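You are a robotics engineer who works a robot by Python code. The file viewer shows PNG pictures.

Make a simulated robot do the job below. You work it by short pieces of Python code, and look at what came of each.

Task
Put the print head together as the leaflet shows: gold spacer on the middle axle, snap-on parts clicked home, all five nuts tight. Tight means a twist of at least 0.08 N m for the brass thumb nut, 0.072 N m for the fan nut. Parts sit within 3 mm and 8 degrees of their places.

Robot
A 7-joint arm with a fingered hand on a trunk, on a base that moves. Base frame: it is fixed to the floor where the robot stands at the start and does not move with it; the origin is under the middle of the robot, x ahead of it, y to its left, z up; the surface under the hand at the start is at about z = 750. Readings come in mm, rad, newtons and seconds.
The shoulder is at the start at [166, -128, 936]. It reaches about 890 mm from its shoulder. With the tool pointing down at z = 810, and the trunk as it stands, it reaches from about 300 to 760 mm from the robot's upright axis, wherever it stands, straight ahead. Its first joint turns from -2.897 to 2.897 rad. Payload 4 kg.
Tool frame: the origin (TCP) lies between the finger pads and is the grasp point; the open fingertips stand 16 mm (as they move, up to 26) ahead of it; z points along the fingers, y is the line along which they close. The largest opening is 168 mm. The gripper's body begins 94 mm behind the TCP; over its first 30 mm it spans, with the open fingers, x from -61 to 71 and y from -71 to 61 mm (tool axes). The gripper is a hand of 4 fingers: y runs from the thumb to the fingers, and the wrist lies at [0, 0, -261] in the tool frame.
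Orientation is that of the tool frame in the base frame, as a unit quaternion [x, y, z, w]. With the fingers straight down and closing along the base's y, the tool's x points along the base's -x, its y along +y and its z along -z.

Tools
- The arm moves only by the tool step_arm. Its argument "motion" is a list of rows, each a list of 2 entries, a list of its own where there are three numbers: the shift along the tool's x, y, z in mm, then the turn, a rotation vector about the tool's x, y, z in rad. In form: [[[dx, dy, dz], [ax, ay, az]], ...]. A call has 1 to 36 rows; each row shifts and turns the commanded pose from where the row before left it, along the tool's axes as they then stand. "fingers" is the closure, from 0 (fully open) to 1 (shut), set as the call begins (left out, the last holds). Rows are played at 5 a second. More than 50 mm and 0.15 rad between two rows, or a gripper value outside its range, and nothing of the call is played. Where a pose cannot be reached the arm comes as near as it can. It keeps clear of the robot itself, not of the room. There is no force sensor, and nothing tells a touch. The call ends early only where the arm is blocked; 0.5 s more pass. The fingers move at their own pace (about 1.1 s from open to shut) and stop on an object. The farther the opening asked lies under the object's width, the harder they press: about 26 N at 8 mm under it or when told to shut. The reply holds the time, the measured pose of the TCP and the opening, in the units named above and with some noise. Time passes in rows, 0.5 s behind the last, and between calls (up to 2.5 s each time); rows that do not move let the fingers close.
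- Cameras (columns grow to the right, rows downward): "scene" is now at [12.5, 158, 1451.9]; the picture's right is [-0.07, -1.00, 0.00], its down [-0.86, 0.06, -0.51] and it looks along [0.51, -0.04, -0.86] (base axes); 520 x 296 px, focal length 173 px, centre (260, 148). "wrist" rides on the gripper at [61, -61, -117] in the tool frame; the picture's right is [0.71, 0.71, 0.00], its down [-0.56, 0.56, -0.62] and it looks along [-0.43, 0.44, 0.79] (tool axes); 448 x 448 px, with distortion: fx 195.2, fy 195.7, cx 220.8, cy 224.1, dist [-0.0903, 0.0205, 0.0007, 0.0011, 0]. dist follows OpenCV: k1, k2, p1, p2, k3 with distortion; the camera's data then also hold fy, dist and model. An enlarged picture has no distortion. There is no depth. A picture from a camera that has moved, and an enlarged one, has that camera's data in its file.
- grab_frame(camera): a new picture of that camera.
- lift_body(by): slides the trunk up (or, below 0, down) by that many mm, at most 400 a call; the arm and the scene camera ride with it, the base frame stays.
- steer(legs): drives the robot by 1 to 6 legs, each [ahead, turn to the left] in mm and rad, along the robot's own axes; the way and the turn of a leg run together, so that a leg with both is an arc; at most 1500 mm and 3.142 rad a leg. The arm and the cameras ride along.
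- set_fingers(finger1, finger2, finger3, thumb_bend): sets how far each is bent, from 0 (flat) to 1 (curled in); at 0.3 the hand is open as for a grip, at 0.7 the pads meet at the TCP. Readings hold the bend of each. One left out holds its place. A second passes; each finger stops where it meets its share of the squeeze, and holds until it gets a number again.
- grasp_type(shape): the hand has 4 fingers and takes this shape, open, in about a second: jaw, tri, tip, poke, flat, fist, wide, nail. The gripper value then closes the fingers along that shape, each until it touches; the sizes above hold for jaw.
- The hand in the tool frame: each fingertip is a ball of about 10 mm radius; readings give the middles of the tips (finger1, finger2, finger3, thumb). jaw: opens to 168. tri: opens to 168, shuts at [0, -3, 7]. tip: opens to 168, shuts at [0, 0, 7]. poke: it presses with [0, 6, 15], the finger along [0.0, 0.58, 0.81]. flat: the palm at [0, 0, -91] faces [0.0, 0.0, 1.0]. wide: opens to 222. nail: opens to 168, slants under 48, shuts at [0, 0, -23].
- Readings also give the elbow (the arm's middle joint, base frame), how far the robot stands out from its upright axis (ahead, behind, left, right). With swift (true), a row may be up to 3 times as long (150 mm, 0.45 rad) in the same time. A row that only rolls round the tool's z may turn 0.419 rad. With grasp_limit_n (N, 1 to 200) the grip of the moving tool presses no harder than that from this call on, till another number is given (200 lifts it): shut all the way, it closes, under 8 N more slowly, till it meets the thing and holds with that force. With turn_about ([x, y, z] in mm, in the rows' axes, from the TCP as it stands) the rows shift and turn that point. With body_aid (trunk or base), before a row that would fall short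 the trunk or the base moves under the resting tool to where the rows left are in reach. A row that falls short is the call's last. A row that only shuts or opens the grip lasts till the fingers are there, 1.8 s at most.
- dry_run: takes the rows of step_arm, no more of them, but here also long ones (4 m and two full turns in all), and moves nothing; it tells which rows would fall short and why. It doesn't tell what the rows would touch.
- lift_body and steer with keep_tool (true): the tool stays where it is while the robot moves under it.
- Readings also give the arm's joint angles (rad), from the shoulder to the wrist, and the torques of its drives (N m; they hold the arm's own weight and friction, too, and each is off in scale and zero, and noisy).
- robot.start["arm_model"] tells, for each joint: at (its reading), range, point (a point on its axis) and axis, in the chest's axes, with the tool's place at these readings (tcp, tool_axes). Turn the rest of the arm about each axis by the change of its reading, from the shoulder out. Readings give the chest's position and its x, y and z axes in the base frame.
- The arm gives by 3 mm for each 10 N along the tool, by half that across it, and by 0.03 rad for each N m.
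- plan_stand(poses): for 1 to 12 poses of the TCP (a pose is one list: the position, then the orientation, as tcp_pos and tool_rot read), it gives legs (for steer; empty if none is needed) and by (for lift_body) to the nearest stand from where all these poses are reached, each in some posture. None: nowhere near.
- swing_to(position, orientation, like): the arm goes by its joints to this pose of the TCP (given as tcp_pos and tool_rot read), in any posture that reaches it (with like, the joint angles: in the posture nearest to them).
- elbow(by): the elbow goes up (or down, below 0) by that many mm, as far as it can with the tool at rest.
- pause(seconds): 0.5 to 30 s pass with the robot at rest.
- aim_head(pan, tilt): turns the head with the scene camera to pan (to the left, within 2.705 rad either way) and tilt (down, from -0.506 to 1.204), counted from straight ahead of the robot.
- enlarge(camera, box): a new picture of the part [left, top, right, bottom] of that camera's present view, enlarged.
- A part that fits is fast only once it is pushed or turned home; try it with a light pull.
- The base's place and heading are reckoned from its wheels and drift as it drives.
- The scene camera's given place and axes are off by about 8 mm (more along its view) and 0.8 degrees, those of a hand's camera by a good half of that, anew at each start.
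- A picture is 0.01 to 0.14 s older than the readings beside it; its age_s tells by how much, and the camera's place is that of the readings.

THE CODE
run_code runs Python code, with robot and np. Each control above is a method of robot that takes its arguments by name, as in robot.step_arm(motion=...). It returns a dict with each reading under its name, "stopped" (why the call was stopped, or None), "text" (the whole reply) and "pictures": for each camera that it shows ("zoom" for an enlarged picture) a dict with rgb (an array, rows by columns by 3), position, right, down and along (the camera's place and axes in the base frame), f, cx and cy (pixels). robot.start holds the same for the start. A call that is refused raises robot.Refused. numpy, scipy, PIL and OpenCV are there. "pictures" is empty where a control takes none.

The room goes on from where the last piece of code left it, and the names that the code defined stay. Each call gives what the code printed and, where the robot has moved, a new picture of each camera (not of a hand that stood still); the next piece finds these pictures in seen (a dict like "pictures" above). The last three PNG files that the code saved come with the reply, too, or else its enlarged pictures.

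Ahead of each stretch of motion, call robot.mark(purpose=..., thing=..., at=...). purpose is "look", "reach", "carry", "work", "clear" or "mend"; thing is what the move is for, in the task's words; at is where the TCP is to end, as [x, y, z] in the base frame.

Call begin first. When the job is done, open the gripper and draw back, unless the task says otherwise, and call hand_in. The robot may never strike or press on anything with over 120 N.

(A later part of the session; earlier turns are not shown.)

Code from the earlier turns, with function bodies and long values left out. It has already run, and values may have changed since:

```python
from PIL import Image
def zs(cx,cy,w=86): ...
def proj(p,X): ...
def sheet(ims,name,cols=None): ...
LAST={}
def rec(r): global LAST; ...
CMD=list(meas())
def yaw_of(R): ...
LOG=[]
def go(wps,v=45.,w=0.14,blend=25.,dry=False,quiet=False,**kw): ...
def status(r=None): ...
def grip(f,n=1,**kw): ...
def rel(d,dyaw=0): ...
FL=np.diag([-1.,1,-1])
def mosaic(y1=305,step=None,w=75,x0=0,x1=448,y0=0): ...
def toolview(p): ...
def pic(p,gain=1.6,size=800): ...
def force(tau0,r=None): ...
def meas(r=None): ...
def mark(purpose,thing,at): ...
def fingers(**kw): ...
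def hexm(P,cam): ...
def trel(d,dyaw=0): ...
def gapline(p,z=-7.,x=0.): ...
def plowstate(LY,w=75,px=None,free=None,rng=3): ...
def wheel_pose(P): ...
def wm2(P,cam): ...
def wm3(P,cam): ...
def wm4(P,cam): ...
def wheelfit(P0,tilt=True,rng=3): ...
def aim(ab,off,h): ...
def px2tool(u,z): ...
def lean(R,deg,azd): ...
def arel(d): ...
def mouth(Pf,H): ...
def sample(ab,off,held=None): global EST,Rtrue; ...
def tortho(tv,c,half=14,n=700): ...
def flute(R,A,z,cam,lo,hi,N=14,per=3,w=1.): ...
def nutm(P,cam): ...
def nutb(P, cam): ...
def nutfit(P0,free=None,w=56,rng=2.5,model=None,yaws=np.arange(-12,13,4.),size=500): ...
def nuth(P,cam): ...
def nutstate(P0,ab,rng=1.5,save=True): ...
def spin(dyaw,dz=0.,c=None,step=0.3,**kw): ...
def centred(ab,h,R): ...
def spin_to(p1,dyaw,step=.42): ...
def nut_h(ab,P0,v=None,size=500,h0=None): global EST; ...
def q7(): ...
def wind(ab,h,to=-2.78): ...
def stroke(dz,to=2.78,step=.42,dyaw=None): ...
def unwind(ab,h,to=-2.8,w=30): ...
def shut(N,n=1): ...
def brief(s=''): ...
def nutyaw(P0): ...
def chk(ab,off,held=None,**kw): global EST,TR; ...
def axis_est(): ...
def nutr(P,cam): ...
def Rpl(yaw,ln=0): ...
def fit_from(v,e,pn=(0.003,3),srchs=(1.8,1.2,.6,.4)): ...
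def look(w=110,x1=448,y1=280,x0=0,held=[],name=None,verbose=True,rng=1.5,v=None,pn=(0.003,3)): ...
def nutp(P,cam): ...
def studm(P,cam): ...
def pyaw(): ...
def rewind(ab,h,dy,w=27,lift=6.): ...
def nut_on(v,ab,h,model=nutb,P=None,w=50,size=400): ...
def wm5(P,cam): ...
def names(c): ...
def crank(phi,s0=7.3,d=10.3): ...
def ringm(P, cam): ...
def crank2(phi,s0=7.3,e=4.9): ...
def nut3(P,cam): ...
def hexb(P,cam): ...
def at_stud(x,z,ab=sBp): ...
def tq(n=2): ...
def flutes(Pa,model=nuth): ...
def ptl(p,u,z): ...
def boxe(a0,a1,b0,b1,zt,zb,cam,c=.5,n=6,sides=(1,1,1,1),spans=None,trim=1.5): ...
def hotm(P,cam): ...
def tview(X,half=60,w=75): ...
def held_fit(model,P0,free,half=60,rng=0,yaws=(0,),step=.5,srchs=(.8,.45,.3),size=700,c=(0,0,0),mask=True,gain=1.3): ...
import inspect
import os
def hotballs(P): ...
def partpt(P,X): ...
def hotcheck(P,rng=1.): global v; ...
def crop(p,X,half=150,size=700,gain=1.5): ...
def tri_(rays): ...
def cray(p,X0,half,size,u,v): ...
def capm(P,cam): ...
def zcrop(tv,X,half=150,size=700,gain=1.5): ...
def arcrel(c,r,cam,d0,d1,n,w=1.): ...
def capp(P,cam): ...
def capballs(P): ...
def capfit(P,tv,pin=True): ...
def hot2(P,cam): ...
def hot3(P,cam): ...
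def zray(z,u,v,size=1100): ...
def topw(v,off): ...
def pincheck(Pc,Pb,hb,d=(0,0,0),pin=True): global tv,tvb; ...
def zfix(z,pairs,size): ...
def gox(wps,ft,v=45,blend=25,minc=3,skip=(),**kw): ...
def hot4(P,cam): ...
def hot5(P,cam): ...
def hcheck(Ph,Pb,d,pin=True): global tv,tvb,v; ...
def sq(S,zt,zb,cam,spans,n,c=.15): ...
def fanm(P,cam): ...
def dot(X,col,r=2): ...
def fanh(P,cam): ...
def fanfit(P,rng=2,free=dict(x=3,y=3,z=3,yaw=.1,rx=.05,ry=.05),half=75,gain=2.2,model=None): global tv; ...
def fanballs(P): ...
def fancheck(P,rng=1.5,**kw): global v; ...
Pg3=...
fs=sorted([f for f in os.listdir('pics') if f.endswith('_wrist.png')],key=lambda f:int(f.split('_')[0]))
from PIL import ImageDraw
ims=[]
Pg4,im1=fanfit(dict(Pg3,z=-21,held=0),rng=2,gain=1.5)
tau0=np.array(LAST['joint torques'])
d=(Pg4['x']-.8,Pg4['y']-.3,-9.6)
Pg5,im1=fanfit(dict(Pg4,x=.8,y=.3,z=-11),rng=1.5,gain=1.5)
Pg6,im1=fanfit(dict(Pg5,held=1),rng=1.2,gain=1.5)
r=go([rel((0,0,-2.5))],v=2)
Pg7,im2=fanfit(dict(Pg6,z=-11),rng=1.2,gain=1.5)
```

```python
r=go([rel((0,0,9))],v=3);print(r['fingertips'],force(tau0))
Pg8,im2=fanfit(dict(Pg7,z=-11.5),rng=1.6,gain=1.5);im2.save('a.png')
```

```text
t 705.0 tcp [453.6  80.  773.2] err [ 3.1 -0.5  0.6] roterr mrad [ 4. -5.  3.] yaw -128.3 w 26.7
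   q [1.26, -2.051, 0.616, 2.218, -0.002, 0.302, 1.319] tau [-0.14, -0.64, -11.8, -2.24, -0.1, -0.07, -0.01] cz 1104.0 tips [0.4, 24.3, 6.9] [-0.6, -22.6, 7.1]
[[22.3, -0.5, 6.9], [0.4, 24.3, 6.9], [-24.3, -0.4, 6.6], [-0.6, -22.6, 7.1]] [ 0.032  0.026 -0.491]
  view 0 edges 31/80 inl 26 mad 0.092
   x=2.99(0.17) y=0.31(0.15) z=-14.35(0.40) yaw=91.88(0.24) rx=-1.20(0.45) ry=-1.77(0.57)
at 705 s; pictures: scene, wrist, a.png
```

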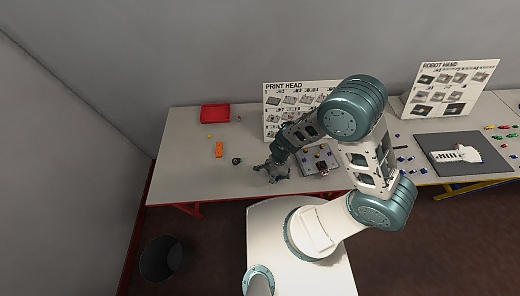

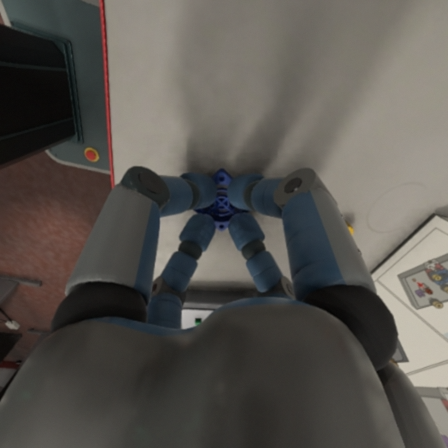

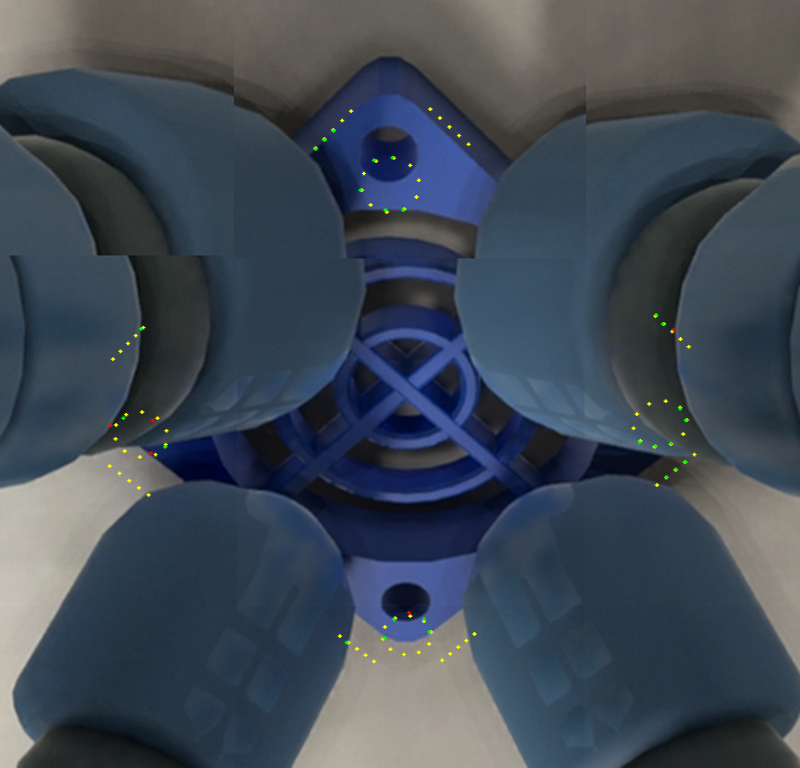

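```python
for i,l in enumerate(LOG[:135]):
    if i<25: continue
    t,p,R,(pm,Rm),q,tau=l;Rf=R@FL;up=Rf.T@np.array([0,0,1.])
    print(i,t,p.round(1),'z read %.1f'%pm[2],'yaw %.0f'%np.degrees(yaw_of(R)),'up in tool',np.degrees(up[:2]).round(1),'tau3',tau[2])
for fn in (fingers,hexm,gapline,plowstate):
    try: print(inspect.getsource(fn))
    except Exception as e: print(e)
```

```text
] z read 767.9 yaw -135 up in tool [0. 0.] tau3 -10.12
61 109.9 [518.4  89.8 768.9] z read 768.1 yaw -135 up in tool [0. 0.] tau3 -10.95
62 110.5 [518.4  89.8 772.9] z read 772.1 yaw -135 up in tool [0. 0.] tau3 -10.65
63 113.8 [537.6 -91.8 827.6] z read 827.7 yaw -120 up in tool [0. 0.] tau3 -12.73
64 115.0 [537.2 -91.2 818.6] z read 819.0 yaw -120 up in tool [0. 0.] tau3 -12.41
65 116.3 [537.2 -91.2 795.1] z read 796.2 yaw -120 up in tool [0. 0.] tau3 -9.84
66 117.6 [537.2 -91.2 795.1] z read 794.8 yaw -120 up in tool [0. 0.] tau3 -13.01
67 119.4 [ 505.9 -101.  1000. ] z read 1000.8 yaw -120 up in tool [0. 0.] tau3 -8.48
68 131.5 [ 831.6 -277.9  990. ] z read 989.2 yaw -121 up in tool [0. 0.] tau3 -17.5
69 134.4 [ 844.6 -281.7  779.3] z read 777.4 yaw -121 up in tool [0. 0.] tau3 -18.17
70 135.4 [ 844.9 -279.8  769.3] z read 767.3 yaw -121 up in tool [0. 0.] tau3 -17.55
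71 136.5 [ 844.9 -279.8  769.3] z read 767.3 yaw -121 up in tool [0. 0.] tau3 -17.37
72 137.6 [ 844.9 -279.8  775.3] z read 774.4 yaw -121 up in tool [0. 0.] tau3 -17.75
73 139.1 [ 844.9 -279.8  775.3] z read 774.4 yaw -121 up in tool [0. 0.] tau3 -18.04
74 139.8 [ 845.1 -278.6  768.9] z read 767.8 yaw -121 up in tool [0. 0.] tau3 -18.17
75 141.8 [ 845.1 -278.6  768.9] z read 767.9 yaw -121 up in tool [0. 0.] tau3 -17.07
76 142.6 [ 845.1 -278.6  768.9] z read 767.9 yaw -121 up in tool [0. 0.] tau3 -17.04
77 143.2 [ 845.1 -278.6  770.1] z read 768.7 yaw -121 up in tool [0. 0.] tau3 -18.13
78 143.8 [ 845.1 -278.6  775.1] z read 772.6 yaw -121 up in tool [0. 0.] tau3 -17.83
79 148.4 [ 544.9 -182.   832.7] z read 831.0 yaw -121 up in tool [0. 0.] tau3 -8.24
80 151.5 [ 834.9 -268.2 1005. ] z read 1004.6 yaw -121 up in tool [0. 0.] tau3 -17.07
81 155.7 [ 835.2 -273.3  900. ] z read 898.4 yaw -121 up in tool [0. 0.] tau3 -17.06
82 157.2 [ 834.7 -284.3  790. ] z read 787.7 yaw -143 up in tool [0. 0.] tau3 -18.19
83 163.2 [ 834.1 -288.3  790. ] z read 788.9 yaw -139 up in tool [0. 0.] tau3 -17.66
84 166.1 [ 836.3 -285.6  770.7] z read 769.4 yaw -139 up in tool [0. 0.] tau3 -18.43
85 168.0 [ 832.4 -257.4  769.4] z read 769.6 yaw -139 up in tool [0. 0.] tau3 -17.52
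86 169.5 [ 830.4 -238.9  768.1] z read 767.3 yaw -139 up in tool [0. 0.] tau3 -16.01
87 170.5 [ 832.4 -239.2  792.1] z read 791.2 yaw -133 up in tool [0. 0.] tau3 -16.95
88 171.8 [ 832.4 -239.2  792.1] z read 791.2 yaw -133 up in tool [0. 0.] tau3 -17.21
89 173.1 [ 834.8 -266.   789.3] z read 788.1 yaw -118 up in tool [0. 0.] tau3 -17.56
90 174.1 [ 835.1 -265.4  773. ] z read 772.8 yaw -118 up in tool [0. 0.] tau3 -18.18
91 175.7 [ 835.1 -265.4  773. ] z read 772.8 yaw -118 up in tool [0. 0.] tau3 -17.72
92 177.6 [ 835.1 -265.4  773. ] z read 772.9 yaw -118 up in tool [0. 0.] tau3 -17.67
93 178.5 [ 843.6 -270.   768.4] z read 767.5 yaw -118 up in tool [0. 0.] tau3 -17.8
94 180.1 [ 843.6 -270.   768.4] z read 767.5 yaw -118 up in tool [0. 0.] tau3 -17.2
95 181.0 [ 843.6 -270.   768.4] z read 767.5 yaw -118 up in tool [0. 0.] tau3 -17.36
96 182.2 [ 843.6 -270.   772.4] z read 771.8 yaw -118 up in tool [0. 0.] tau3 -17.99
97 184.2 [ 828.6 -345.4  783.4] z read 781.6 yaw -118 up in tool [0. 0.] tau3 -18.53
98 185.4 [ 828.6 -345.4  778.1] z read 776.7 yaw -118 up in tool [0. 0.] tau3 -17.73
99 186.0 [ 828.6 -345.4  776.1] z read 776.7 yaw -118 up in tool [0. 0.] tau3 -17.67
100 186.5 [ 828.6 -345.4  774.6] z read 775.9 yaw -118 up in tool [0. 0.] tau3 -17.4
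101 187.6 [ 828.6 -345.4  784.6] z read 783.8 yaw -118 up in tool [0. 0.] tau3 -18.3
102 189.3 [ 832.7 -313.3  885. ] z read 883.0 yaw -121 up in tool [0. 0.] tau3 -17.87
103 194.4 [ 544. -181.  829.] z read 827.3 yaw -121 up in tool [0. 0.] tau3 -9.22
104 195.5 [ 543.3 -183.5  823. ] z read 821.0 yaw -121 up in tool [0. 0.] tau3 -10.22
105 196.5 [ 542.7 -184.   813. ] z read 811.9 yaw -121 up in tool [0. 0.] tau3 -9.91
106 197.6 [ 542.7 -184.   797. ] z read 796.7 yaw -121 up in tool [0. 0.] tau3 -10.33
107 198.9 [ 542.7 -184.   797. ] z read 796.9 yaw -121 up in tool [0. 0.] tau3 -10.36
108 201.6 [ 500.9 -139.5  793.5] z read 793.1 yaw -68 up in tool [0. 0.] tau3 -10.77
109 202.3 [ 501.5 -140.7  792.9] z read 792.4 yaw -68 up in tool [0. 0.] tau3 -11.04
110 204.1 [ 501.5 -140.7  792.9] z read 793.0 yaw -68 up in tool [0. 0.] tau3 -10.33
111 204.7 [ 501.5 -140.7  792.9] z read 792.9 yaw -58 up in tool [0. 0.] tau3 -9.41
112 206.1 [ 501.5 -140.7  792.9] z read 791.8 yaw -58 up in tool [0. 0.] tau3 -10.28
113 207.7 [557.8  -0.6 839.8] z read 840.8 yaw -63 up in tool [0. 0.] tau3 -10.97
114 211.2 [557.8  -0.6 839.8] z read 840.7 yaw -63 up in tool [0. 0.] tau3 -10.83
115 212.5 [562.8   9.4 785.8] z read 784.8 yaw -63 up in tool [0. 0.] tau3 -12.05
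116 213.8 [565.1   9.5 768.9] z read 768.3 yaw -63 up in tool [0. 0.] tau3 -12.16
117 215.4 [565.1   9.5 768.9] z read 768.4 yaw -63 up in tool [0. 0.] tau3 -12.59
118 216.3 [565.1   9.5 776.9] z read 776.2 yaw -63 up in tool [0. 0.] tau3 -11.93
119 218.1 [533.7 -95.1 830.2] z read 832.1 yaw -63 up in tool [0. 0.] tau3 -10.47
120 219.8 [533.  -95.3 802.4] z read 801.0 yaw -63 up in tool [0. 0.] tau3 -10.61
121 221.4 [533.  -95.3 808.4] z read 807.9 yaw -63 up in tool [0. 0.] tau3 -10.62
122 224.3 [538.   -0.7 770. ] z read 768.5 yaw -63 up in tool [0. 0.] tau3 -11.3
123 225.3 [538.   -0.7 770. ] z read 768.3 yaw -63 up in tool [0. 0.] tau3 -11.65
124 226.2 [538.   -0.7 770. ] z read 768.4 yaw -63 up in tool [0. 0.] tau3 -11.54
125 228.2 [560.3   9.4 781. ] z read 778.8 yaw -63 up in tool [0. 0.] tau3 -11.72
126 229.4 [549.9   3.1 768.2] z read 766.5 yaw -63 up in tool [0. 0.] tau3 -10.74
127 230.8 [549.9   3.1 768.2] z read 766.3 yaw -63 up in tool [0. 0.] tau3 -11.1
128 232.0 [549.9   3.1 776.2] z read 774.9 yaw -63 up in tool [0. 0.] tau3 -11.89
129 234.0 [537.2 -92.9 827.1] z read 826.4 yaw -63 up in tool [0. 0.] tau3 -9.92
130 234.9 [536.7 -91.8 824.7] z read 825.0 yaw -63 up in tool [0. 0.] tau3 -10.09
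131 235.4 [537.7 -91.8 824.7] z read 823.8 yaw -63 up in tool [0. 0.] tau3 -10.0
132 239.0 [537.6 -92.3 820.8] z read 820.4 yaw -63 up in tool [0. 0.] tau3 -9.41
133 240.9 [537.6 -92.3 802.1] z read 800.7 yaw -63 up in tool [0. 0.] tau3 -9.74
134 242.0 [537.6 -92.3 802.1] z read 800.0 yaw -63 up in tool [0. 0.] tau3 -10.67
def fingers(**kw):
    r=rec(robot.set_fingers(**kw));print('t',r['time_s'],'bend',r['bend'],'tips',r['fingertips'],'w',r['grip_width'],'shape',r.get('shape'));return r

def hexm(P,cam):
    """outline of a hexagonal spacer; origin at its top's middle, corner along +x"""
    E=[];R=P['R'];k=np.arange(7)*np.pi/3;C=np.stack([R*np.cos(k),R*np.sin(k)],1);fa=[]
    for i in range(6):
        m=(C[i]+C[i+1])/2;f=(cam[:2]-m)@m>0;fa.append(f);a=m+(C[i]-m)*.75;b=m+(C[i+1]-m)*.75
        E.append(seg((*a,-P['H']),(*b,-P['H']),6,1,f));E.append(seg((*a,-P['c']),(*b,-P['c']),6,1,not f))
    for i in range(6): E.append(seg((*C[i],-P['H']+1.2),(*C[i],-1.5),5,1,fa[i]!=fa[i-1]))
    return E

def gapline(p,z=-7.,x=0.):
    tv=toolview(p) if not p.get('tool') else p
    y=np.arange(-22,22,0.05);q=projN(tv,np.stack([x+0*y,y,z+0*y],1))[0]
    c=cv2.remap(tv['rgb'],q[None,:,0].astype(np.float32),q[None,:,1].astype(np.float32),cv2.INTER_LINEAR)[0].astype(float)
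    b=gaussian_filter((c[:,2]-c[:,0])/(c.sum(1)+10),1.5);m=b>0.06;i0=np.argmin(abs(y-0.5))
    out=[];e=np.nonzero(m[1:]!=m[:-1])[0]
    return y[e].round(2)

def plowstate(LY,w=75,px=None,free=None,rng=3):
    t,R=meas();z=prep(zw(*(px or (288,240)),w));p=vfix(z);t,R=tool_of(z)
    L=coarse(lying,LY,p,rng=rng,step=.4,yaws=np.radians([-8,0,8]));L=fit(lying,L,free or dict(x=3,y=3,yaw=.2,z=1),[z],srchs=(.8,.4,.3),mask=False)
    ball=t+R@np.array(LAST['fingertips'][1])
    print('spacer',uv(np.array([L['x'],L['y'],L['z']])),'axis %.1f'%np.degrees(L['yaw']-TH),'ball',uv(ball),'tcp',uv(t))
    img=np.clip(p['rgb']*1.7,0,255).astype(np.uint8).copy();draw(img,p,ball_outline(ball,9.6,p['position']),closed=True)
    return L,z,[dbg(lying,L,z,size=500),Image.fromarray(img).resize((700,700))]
at 705 s; pictures: none, as the robot has not moved
```

```python
for i,l in enumerate(LOG[:62]):
    if i<24: continue
    t,p,R,(pm,Rm),q,tau=l;Rf=R@FL;up=Rf.T@np.array([0,0,1.])
    print(i,t,p.round(1),'%.1f'%pm[2],'%.0f'%np.degrees(yaw_of(R)),np.degrees(up[:2]).round(0),tau[2])
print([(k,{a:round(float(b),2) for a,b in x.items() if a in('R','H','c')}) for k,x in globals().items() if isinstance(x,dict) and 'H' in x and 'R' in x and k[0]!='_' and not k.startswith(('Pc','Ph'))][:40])
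ims=[]
for n in range(520,541):
    f='pics/%d_zoom.png'%n
    if os.path.exists(f): ims.append(Image.fromarray(np.clip(np.array(Image.open(f).convert('RGB'))*1.4,0,255).astype(np.uint8)))
print(len(ims));sheet(ims[:15],'a.png',5)
```

```text
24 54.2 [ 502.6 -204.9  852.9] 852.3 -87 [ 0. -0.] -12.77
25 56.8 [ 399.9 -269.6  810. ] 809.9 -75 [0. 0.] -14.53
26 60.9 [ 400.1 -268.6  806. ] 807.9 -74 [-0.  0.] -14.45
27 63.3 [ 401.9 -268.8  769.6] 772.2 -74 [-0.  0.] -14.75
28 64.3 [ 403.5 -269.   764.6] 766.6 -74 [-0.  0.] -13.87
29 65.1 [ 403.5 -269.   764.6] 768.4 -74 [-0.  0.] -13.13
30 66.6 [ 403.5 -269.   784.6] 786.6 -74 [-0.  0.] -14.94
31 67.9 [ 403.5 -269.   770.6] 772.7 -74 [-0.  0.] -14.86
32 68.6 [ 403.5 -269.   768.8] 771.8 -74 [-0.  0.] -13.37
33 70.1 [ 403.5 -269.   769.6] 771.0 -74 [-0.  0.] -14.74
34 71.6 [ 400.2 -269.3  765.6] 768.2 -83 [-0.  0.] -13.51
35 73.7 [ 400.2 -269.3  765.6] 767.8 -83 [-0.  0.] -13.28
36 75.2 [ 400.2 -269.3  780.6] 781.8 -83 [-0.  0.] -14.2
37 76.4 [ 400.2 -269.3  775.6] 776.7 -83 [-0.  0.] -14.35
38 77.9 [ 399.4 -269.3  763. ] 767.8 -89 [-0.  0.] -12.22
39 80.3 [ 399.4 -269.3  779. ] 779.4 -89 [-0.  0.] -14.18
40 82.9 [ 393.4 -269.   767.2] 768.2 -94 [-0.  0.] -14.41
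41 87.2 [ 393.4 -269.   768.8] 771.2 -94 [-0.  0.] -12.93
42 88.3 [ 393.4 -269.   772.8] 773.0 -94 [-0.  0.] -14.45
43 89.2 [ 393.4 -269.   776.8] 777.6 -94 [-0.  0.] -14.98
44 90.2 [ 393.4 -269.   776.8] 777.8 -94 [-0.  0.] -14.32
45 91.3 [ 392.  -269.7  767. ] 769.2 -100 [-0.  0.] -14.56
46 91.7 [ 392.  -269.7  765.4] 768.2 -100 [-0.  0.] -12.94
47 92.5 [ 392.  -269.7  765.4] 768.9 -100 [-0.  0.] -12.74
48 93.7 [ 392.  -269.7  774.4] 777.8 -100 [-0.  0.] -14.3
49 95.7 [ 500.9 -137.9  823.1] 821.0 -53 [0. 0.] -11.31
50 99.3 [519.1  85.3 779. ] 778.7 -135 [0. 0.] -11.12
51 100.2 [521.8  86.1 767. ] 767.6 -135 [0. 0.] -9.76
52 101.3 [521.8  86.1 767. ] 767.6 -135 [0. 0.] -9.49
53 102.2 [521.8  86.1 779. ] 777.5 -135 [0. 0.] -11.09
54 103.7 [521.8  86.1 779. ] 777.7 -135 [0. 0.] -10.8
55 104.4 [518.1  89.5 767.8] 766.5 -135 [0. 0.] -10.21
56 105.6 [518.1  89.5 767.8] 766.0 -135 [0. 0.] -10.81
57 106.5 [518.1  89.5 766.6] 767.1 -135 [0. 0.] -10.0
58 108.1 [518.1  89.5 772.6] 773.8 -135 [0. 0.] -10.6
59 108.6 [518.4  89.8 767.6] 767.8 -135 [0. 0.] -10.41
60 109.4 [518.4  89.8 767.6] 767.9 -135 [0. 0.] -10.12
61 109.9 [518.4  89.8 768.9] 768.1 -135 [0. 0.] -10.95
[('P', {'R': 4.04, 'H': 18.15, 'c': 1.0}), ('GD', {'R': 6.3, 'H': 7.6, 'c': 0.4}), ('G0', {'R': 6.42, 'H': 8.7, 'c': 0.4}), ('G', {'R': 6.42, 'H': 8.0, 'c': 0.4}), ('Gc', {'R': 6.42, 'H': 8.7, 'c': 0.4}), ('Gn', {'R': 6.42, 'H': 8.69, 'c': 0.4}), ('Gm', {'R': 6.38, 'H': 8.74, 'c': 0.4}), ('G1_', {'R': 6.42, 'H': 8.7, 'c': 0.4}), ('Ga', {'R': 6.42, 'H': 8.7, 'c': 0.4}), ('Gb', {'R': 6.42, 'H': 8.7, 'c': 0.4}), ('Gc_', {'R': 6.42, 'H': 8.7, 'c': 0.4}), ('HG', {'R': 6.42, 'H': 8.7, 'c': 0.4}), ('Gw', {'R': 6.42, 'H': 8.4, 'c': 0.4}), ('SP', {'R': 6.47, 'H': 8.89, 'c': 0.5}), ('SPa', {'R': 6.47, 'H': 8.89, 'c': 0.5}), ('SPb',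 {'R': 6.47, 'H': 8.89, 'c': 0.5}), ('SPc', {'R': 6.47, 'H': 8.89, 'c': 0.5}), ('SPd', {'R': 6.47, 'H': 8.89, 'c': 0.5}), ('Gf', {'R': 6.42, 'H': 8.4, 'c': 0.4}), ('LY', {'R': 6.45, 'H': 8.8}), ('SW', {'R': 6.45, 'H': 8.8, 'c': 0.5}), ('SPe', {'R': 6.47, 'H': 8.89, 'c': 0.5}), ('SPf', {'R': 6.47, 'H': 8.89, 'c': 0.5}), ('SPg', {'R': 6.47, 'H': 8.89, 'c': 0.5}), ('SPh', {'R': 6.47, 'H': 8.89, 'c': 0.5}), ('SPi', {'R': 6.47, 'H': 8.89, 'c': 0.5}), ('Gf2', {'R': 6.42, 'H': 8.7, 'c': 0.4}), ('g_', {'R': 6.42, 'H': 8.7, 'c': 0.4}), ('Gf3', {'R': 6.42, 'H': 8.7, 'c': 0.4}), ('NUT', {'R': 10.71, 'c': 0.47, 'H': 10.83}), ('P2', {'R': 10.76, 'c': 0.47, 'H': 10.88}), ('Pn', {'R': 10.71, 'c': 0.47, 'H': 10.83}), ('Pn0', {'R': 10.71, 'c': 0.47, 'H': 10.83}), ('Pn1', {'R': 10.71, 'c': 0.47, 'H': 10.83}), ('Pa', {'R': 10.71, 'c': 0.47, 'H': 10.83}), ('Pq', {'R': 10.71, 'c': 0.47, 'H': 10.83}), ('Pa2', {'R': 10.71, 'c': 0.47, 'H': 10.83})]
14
at 705 s; pictures: none, as the robot has not moved
```

View /workdir/runs/start0/a.png

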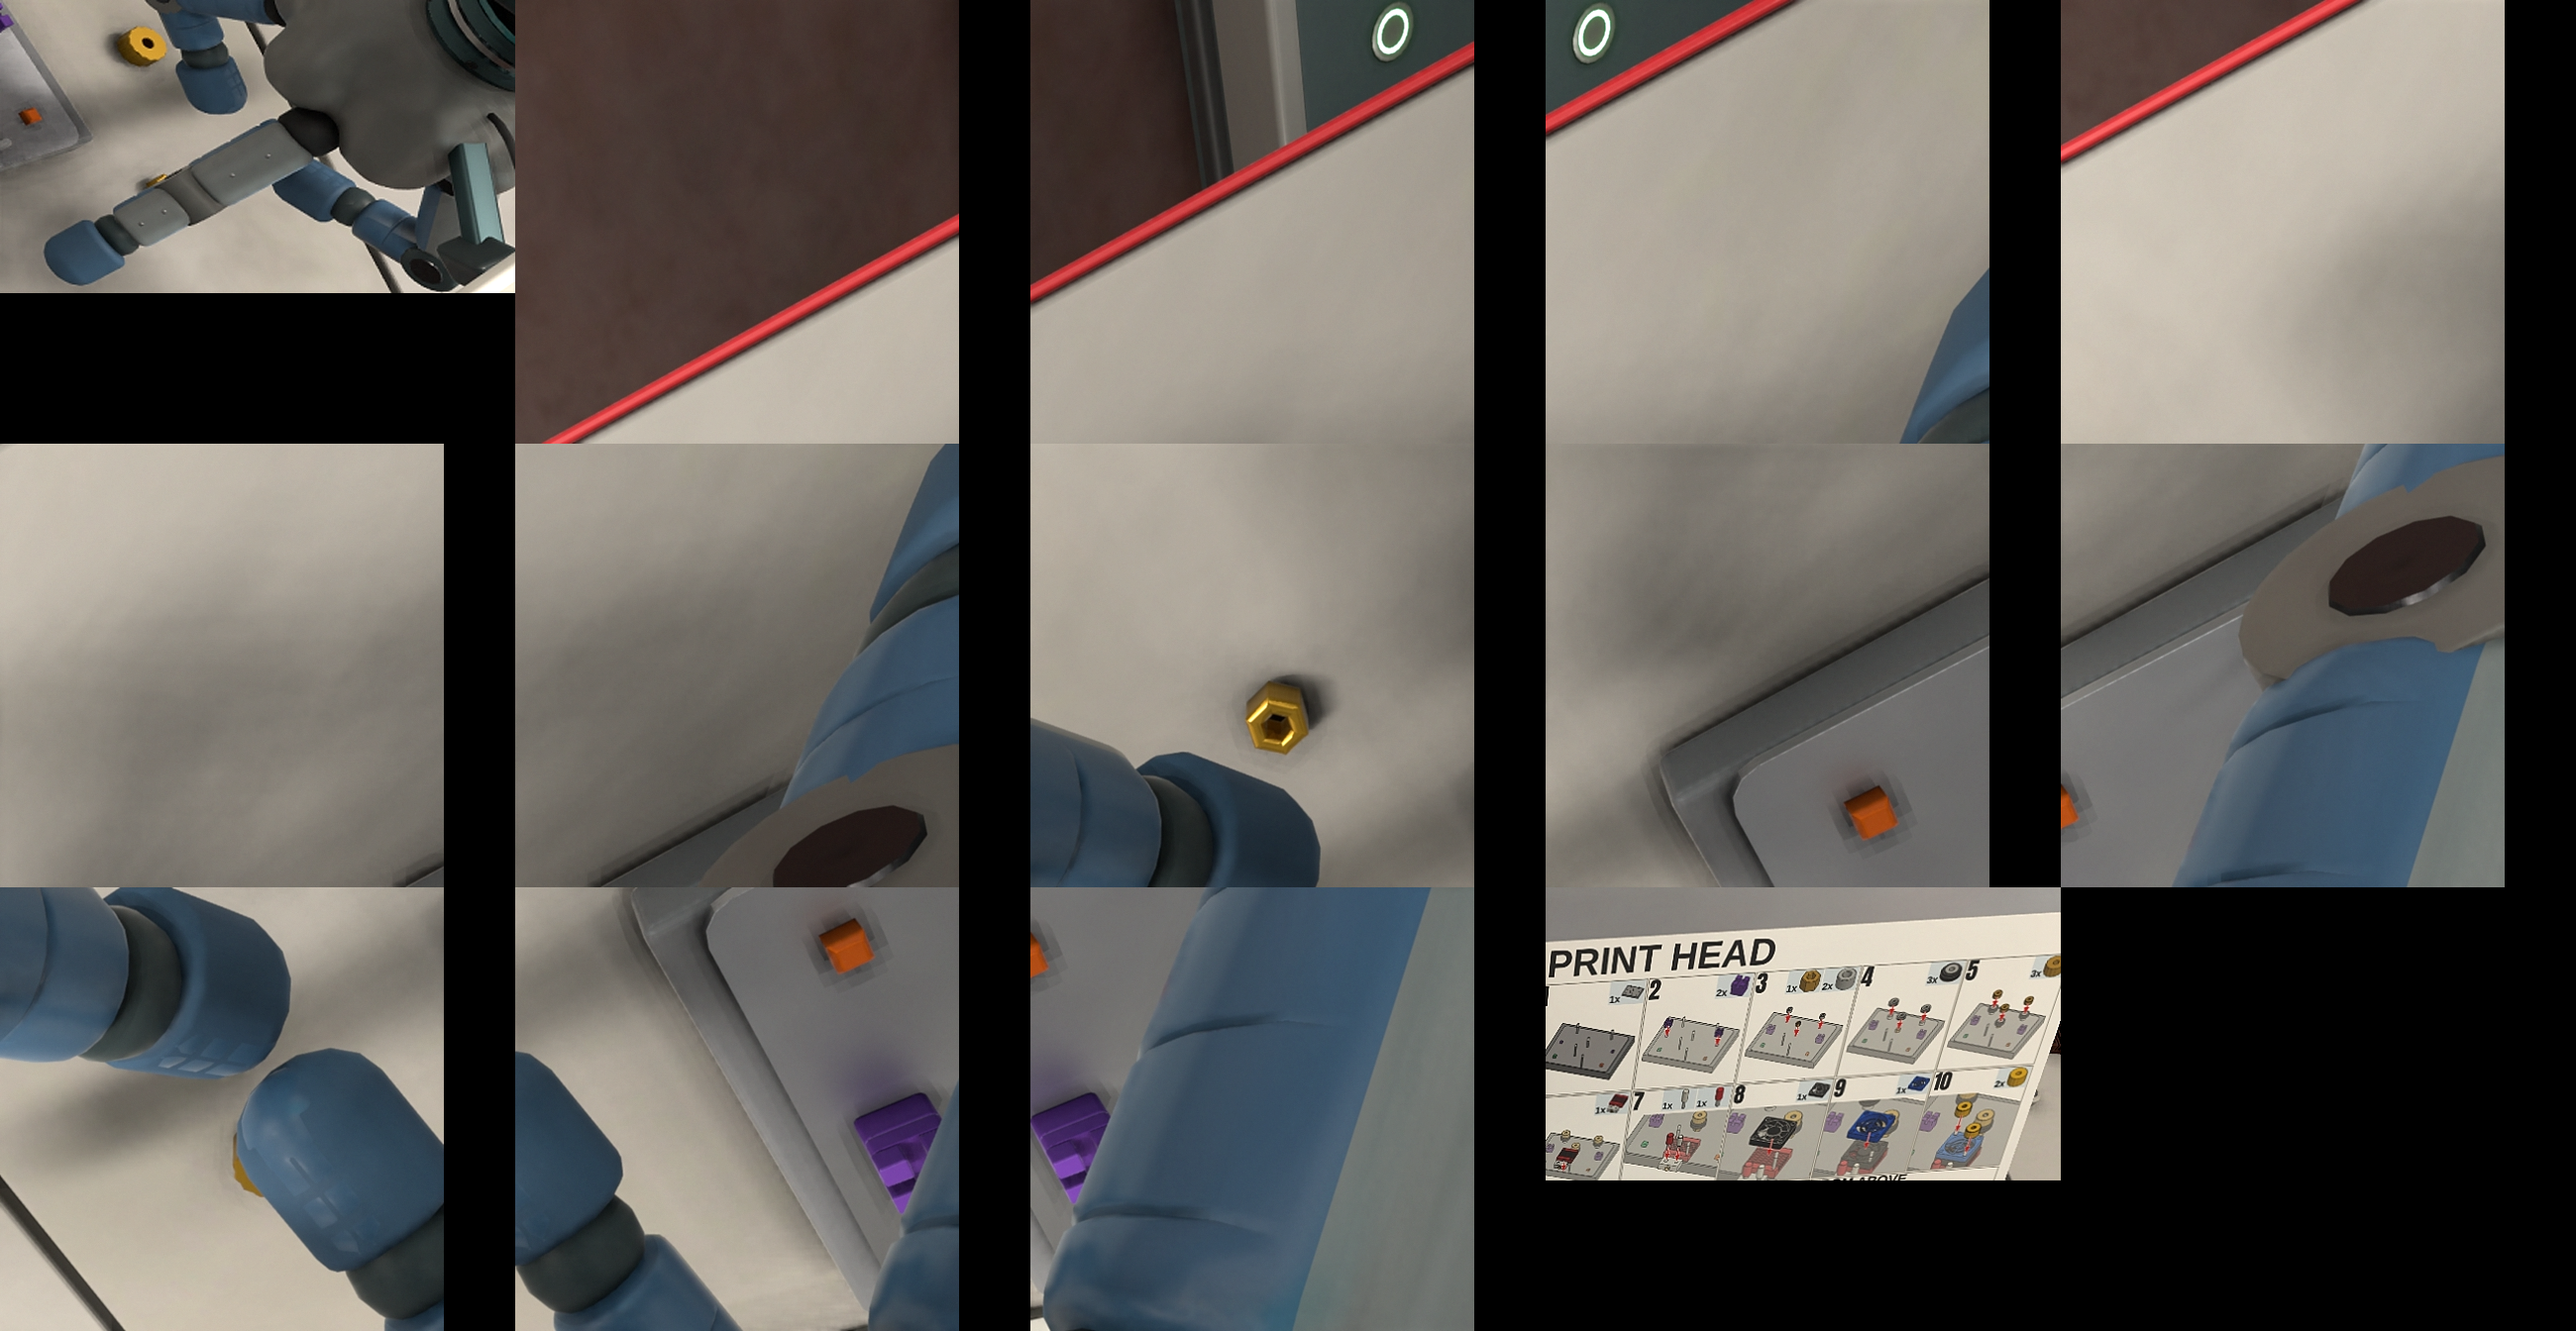

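```python
mark('mend','guard',CMD[0]+[0,0,20])
go([rel((0,0,20))],v=12,fingers=1-50/168,grasp_limit_n=200)
r=rec(robot.grasp_type(shape='nail'));print(r['fingertips'],r['bend'])
r=grip(1-48/168,1);print(r['fingertips'],r['bend'])
Pg9,im2=fanfit(dict(Pg7,x=1,y=1,z=-37,held=0),rng=2.4,gain=1.5)
s=proj(seen['scene'],meas()[0]);sheet([im2,pic(zs(s[0],s[1]+3,60),1.5,1100)],'a.png')
```

```text
t 706.4 tcp [452.7  80.3 794. ] err [ 2.2 -0.2  1.4] roterr mrad [ 4. -5.  3.] yaw -128.3 w 49.3
   q [1.26, -2.051, 0.543, 2.238, -0.002, 0.356, 1.318] tau [-0.23, -0.46, -11.54, -2.28, -0.09, -0.03, -0.05] cz 1104.0 tips [0.2, 34.0, 6.5] [0.0, -35.2, 7.2]
[[119.5, -0.1, -9.3], [0.0, 91.2, 8.4], [-118.9, -0.3, -8.9], [-0.1, -93.2, 7.1]] [0.08, 0.31, 0.1, 0.3]
t 709.9 tcp [452.7  80.3 793.8] err [ 2.2 -0.2  1.2] roterr mrad [ 4. -5.  3.] yaw -128.3 w 42.1
   q [1.26, -2.051, 0.545, 2.238, -0.002, 0.354, 1.318] tau [-0.2, -0.74, -11.57, -2.45, -0.13, -0.06, -0.04] cz 1104.0 tips [-0.5, 31.3, -20.6] [0.3, -31.4, -22.1]
[[121.4, 0.6, -11.0], [-0.5, 31.3, -20.6], [-122.4, -0.2, -10.9], [0.3, -31.4, -22.1]] [0.06, 0.65, 0.07, 0.45]
  view 0 edges 69/80 inl 69 mad 0.020
   x=1.38(0.06) y=-0.10(0.06) z=-37.29(0.18) yaw=89.97(0.08) rx=-0.28(0.21) ry=-0.04(0.27)
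at 710 s; pictures: scene, wrist
```

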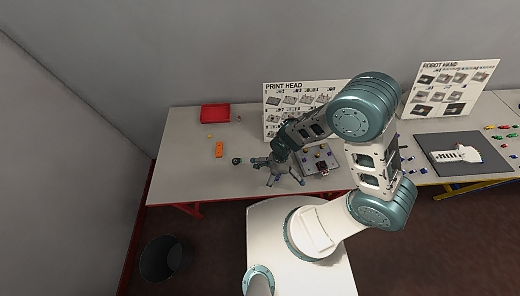

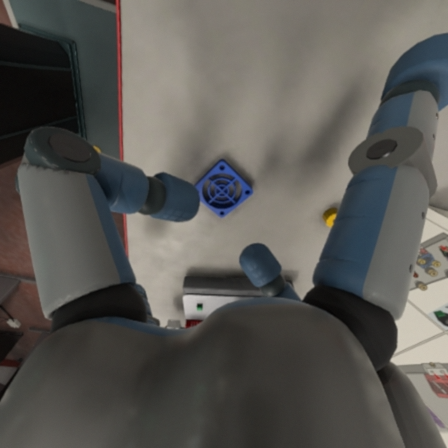

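```python
r=rec(robot.grab_frame(camera='wrist'));print(r.get('fingertips'),r.get('grip_width'))
s=proj(seen['scene'],meas()[0]);z=zs(s[0],s[1]+1,50)
tv=toolview(mosaic(w=75,x0=100,x1=320,y0=140,y1=310))
sheet([crop(tv,(0,0,15),650,1100,1.7),pic(z,1.7,1200)],'a.png')
```

```text
None None
at 710 s; pictures: none, as the robot has not moved
```

View /workdir/runs/start0/a.png

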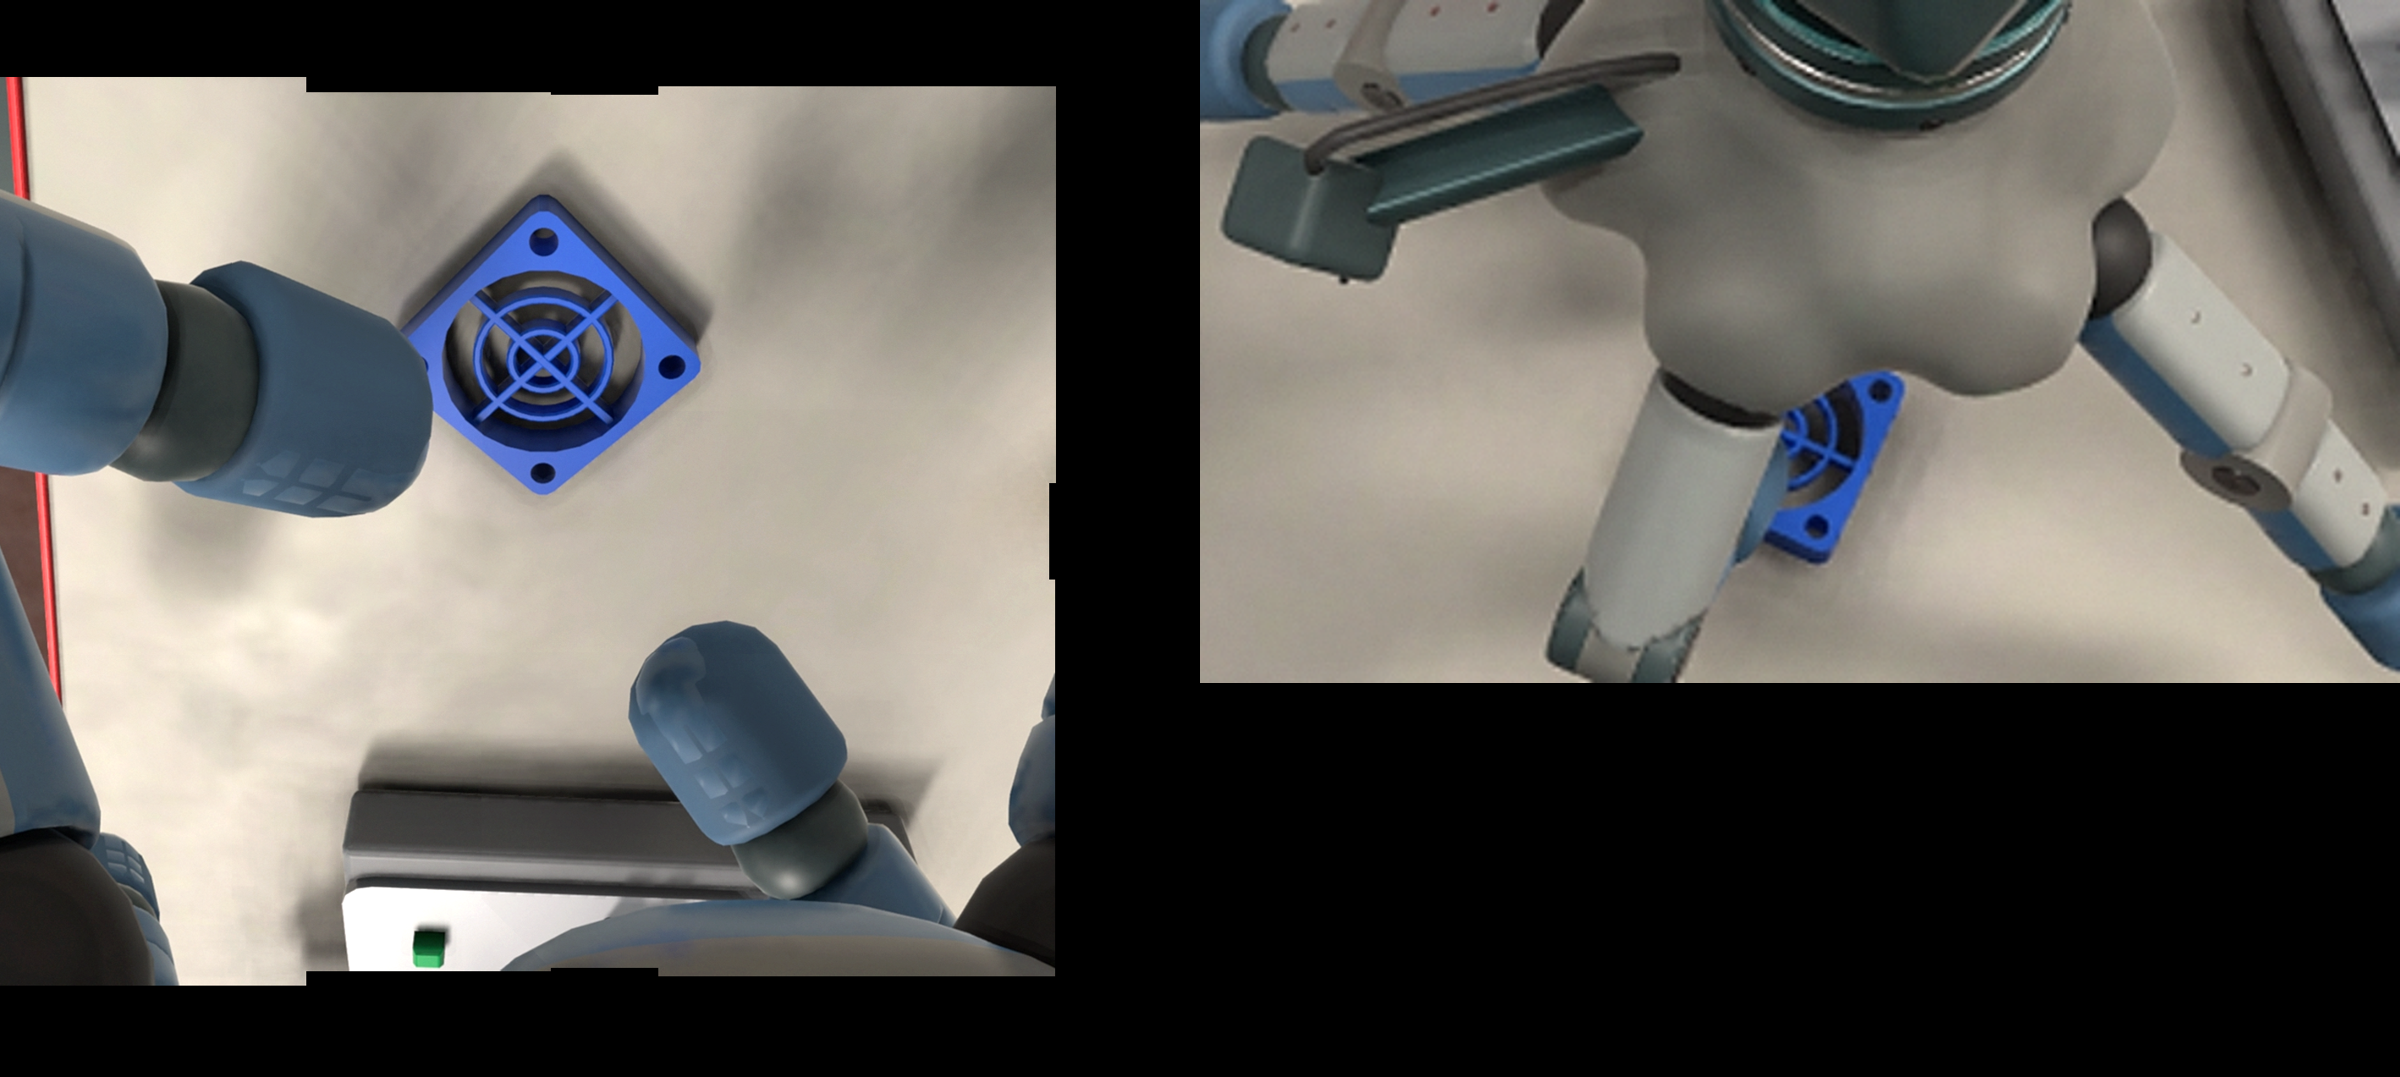

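```python
rec(robot.grasp_type(shape='jaw'))
grip(1-47/168,1)
tau0=np.array(LAST['joint torques'])
d=(Pg9['x']-.9,Pg9['y']-.2,Pg9['z']+11.1-.2);print(d)
mark('mend','guard',trel(d)[0])
go([trel((d[0],d[1],-6)),trel(d)],v=9,blend=2);print(force(tau0))
Pg10,im=fanfit(dict(Pg9,x=.9,y=.2,z=-11.2),rng=1.5,gain=1.5);im.save('a.png')
```

```text
t 713.4 tcp [452.7  80.3 793.8] err [ 2.2 -0.2  1.2] roterr mrad [ 4. -5.  3.] yaw -128.3 w 46.2
   q [1.26, -2.051, 0.545, 2.238, -0.002, 0.354, 1.318] tau [0.06, -0.42, -11.64, -2.44, -0.11, -0.11, -0.02] cz 1104.0 tips [0.1, 33.1, 7.5] [0.0, -32.5, 7.4]
(np.float64(0.4792921991872262), np.float64(-0.2957385415643339), np.float64(-26.38824216043712))
t 714.7 tcp [451.5  79.1 768. ] err [ 1.6 -1.2  1.8] roterr mrad [ 4. -5.  3.] yaw -128.3 w 46.7
   q [1.248, -2.04, 0.637, 2.224, -0.002, 0.278, 1.319] tau [0.32, -0.69, -11.9, -2.16, -0.1, -0.03, -0.08] cz 1104.0 tips [0.1, 33.1, 7.5] [0.0, -32.5, 7.4]
[-0.342 -0.274  1.008]
  view 0 edges 79/80 inl 76 mad 0.022
   x=0.70(0.06) y=-0.39(0.06) z=-11.23(0.14) yaw=89.99(0.08) rx=-0.16(0.18) ry=-0.22(0.18)
at 715 s; pictures: scene, wrist, a.png
```

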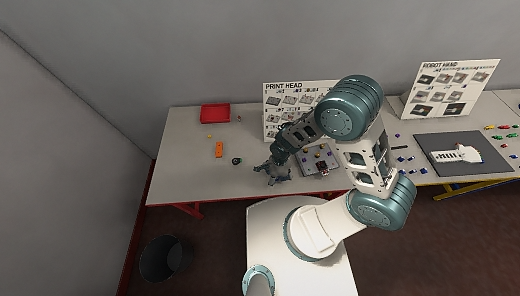

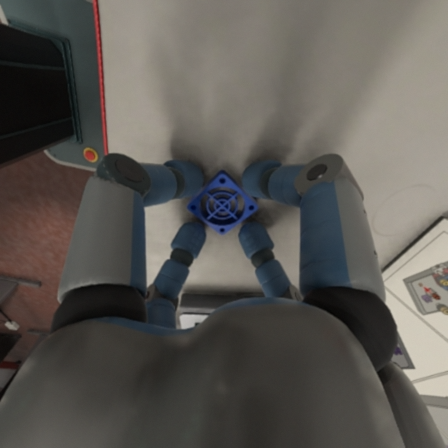

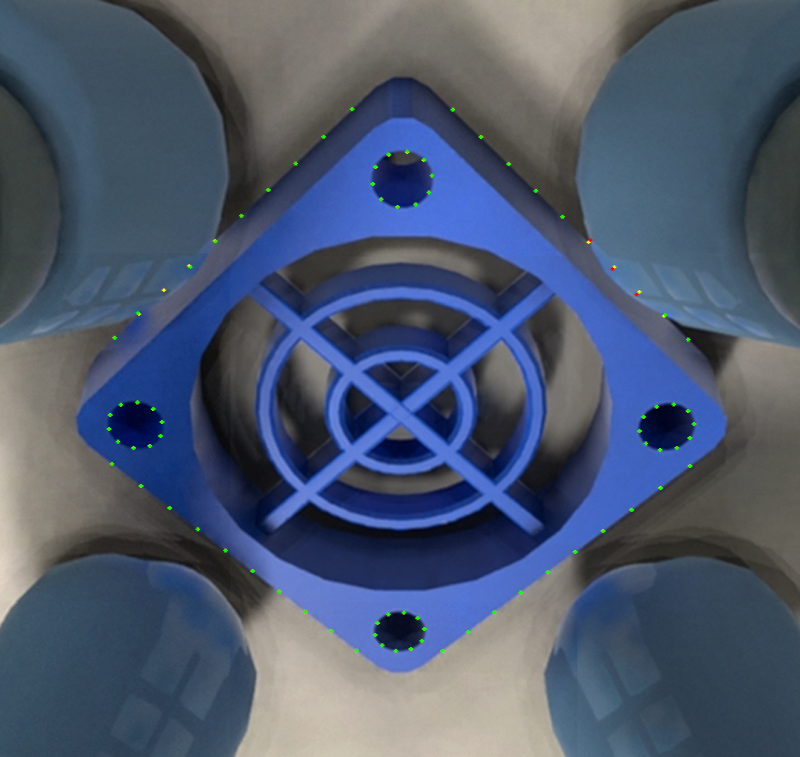

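```python
r=grip(1-39.2/168,1);print(r['fingertips'])
Pg11,im=fanfit(dict(Pg10,held=1),rng=1.2,gain=1.5);im.save('a.png')
```

```text
t 715.9 tcp [452.1  78.9 770.1] err [ 2.2 -1.4  3.9] roterr mrad [ 4. -5.  3.] yaw -128.3 w 40.2
   q [1.25, -2.04, 0.63, 2.225, -0.002, 0.281, 1.319] tau [0.3, -0.5, -10.51, -1.31, -0.12, -0.07, -0.07] cz 1104.0 tips [0.4, 20.9, 3.0] [-0.2, -23.8, 4.1]
[[19.5, -0.3, 3.7], [0.4, 20.9, 3.0], [-22.8, -1.1, 2.8], [-0.2, -23.8, 4.1]]
  view 0 edges 46/80 inl 37 mad 0.071
   x=-0.07(0.14) y=-0.64(0.13) z=-10.11(0.35) yaw=92.26(0.12) rx=-0.95(0.41) ry=-0.28(0.35)
at 716 s; pictures: scene, wrist, a.png
```

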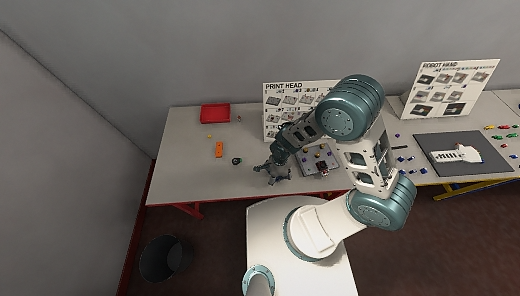

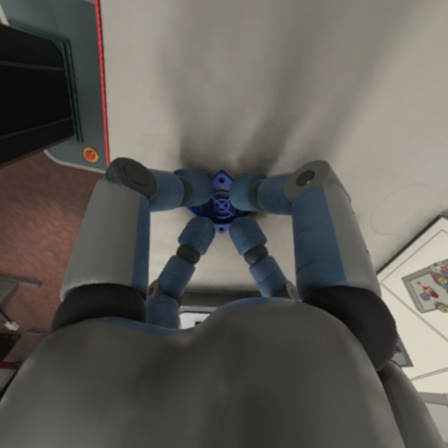

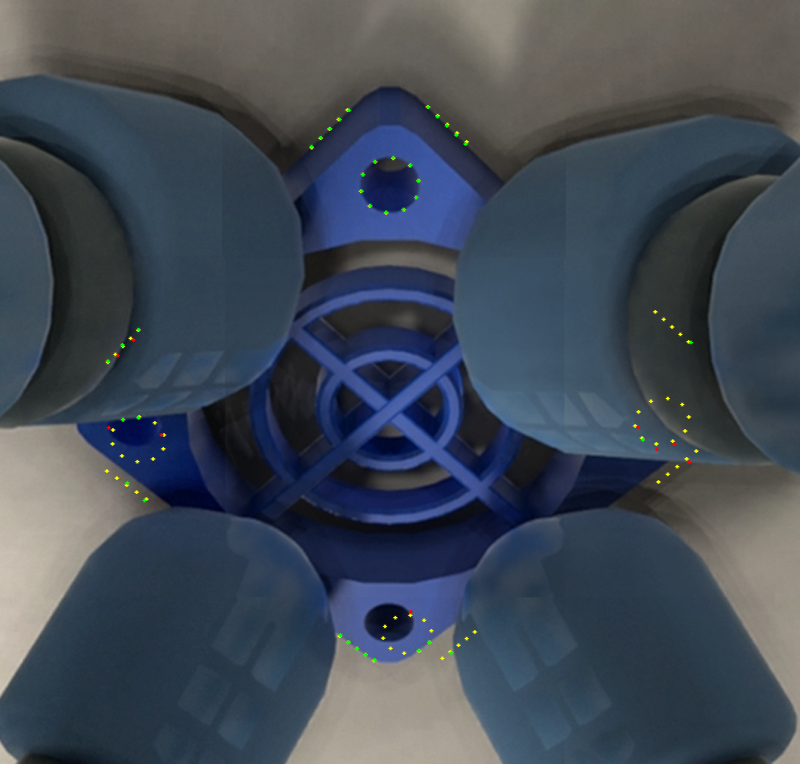

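```python
go([rel((0,0,6))],v=4,fingers=1-52/168)
r=fingers(finger1=.585,finger2=.585,finger3=.585,thumb_bend=.585)
Pg12,im=fanfit(dict(Pg10,z=-17,held=1),rng=2,gain=1.5);im.save('a.png')
```

```text
t 716.9 tcp [453.3  79.4 773.9] err [ 3.4 -0.9  1.7] roterr mrad [ 4. -3.  3.] yaw -128.3 w 52.5
   q [1.246, -2.042, 0.618, 2.227, -0.002, 0.291, 1.323] tau [-0.3, -0.73, -11.66, -2.38, -0.11, -0.06, 0.0] cz 1103.9 tips [-0.3, 35.6, 6.1] [0.4, -35.7, 6.8]
t 717.8 bend [0.58, 0.58, 0.58, 0.58] tips [[34.1, 0.8, 6.0], [0.2, 34.4, 6.3], [-34.4, 0.4, 7.7], [-0.2, -33.9, 7.0]] w 34.1 shape fingers
  view 0 edges 80/80 inl 80 mad 0.020
   x=2.11(0.06) y=0.17(0.06) z=-16.49(0.13) yaw=90.10(0.08) rx=-0.20(0.17) ry=-0.34(0.17)
at 718 s; pictures: scene, wrist, a.png
```

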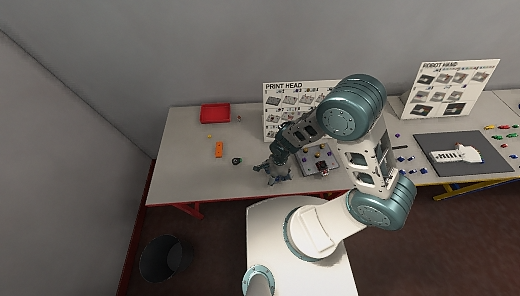

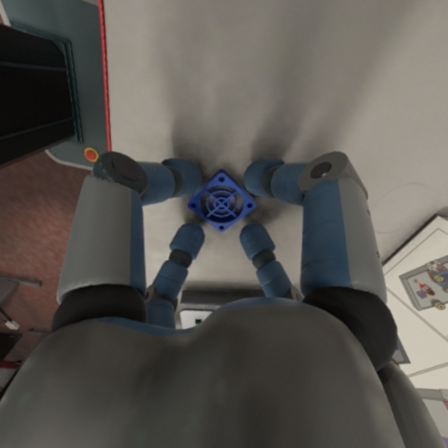

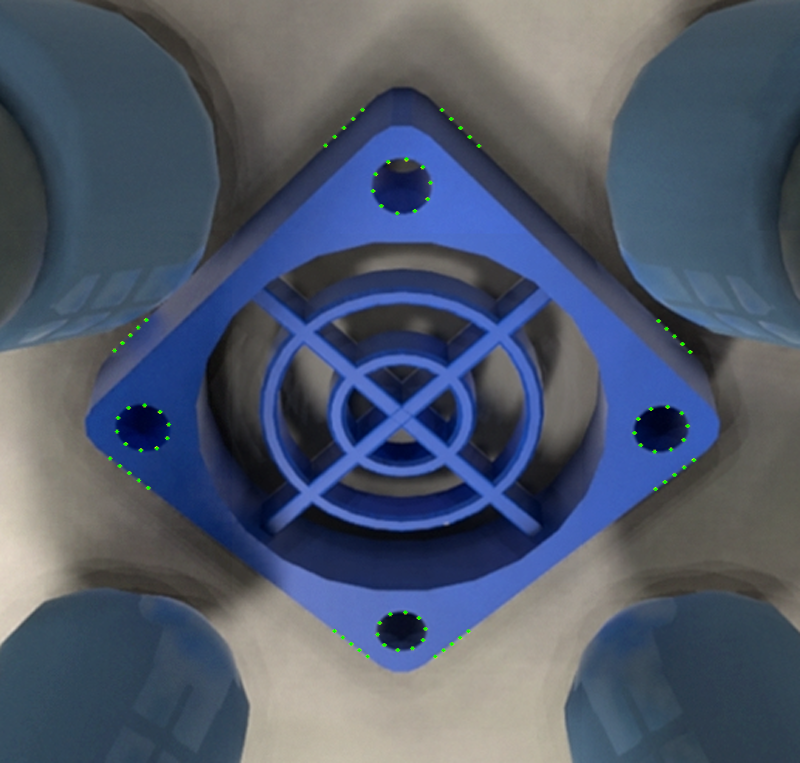

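```python
tau0=np.array(LAST['joint torques'])
go([trel((.7,0,-5.5))],v=3);print(force(tau0))
r=fingers(finger1=.6065,finger2=.6065,finger3=.6065,thumb_bend=.6065)
Pg13,im1=fanfit(dict(Pg12,x=1,z=-11.2),rng=1.5,gain=1.5);im1.save('a.png')
```

```text
t 718.9 tcp [451.5  79.8 768.2] err [2.  0.1 1.5] roterr mrad [ 4. -3.  3.] yaw -128.3 w 34.1
   q [1.246, -2.042, 0.635, 2.227, -0.002, 0.274, 1.323] tau [0.69, -1.18, -11.9, -1.79, -0.1, -0.18, -0.03] cz 1104.0 tips [0.2, 34.4, 6.3] [-0.2, -33.9, 7.0]
[ 0.046  0.062 -0.557]
t 719.8 bend [0.6, 0.6, 0.6, 0.6] tips [[31.5, 0.5, 6.3], [0.4, 31.0, 5.4], [-30.9, -0.5, 7.3], [-1.0, -31.8, 7.0]] w 28.2 shape fingers
  view 0 edges 78/80 inl 78 mad 0.023
   x=0.82(0.06) y=0.64(0.06) z=-11.07(0.14) yaw=90.02(0.08) rx=-0.14(0.17) ry=-0.15(0.17)
at 720 s; pictures: scene, wrist, a.png
```

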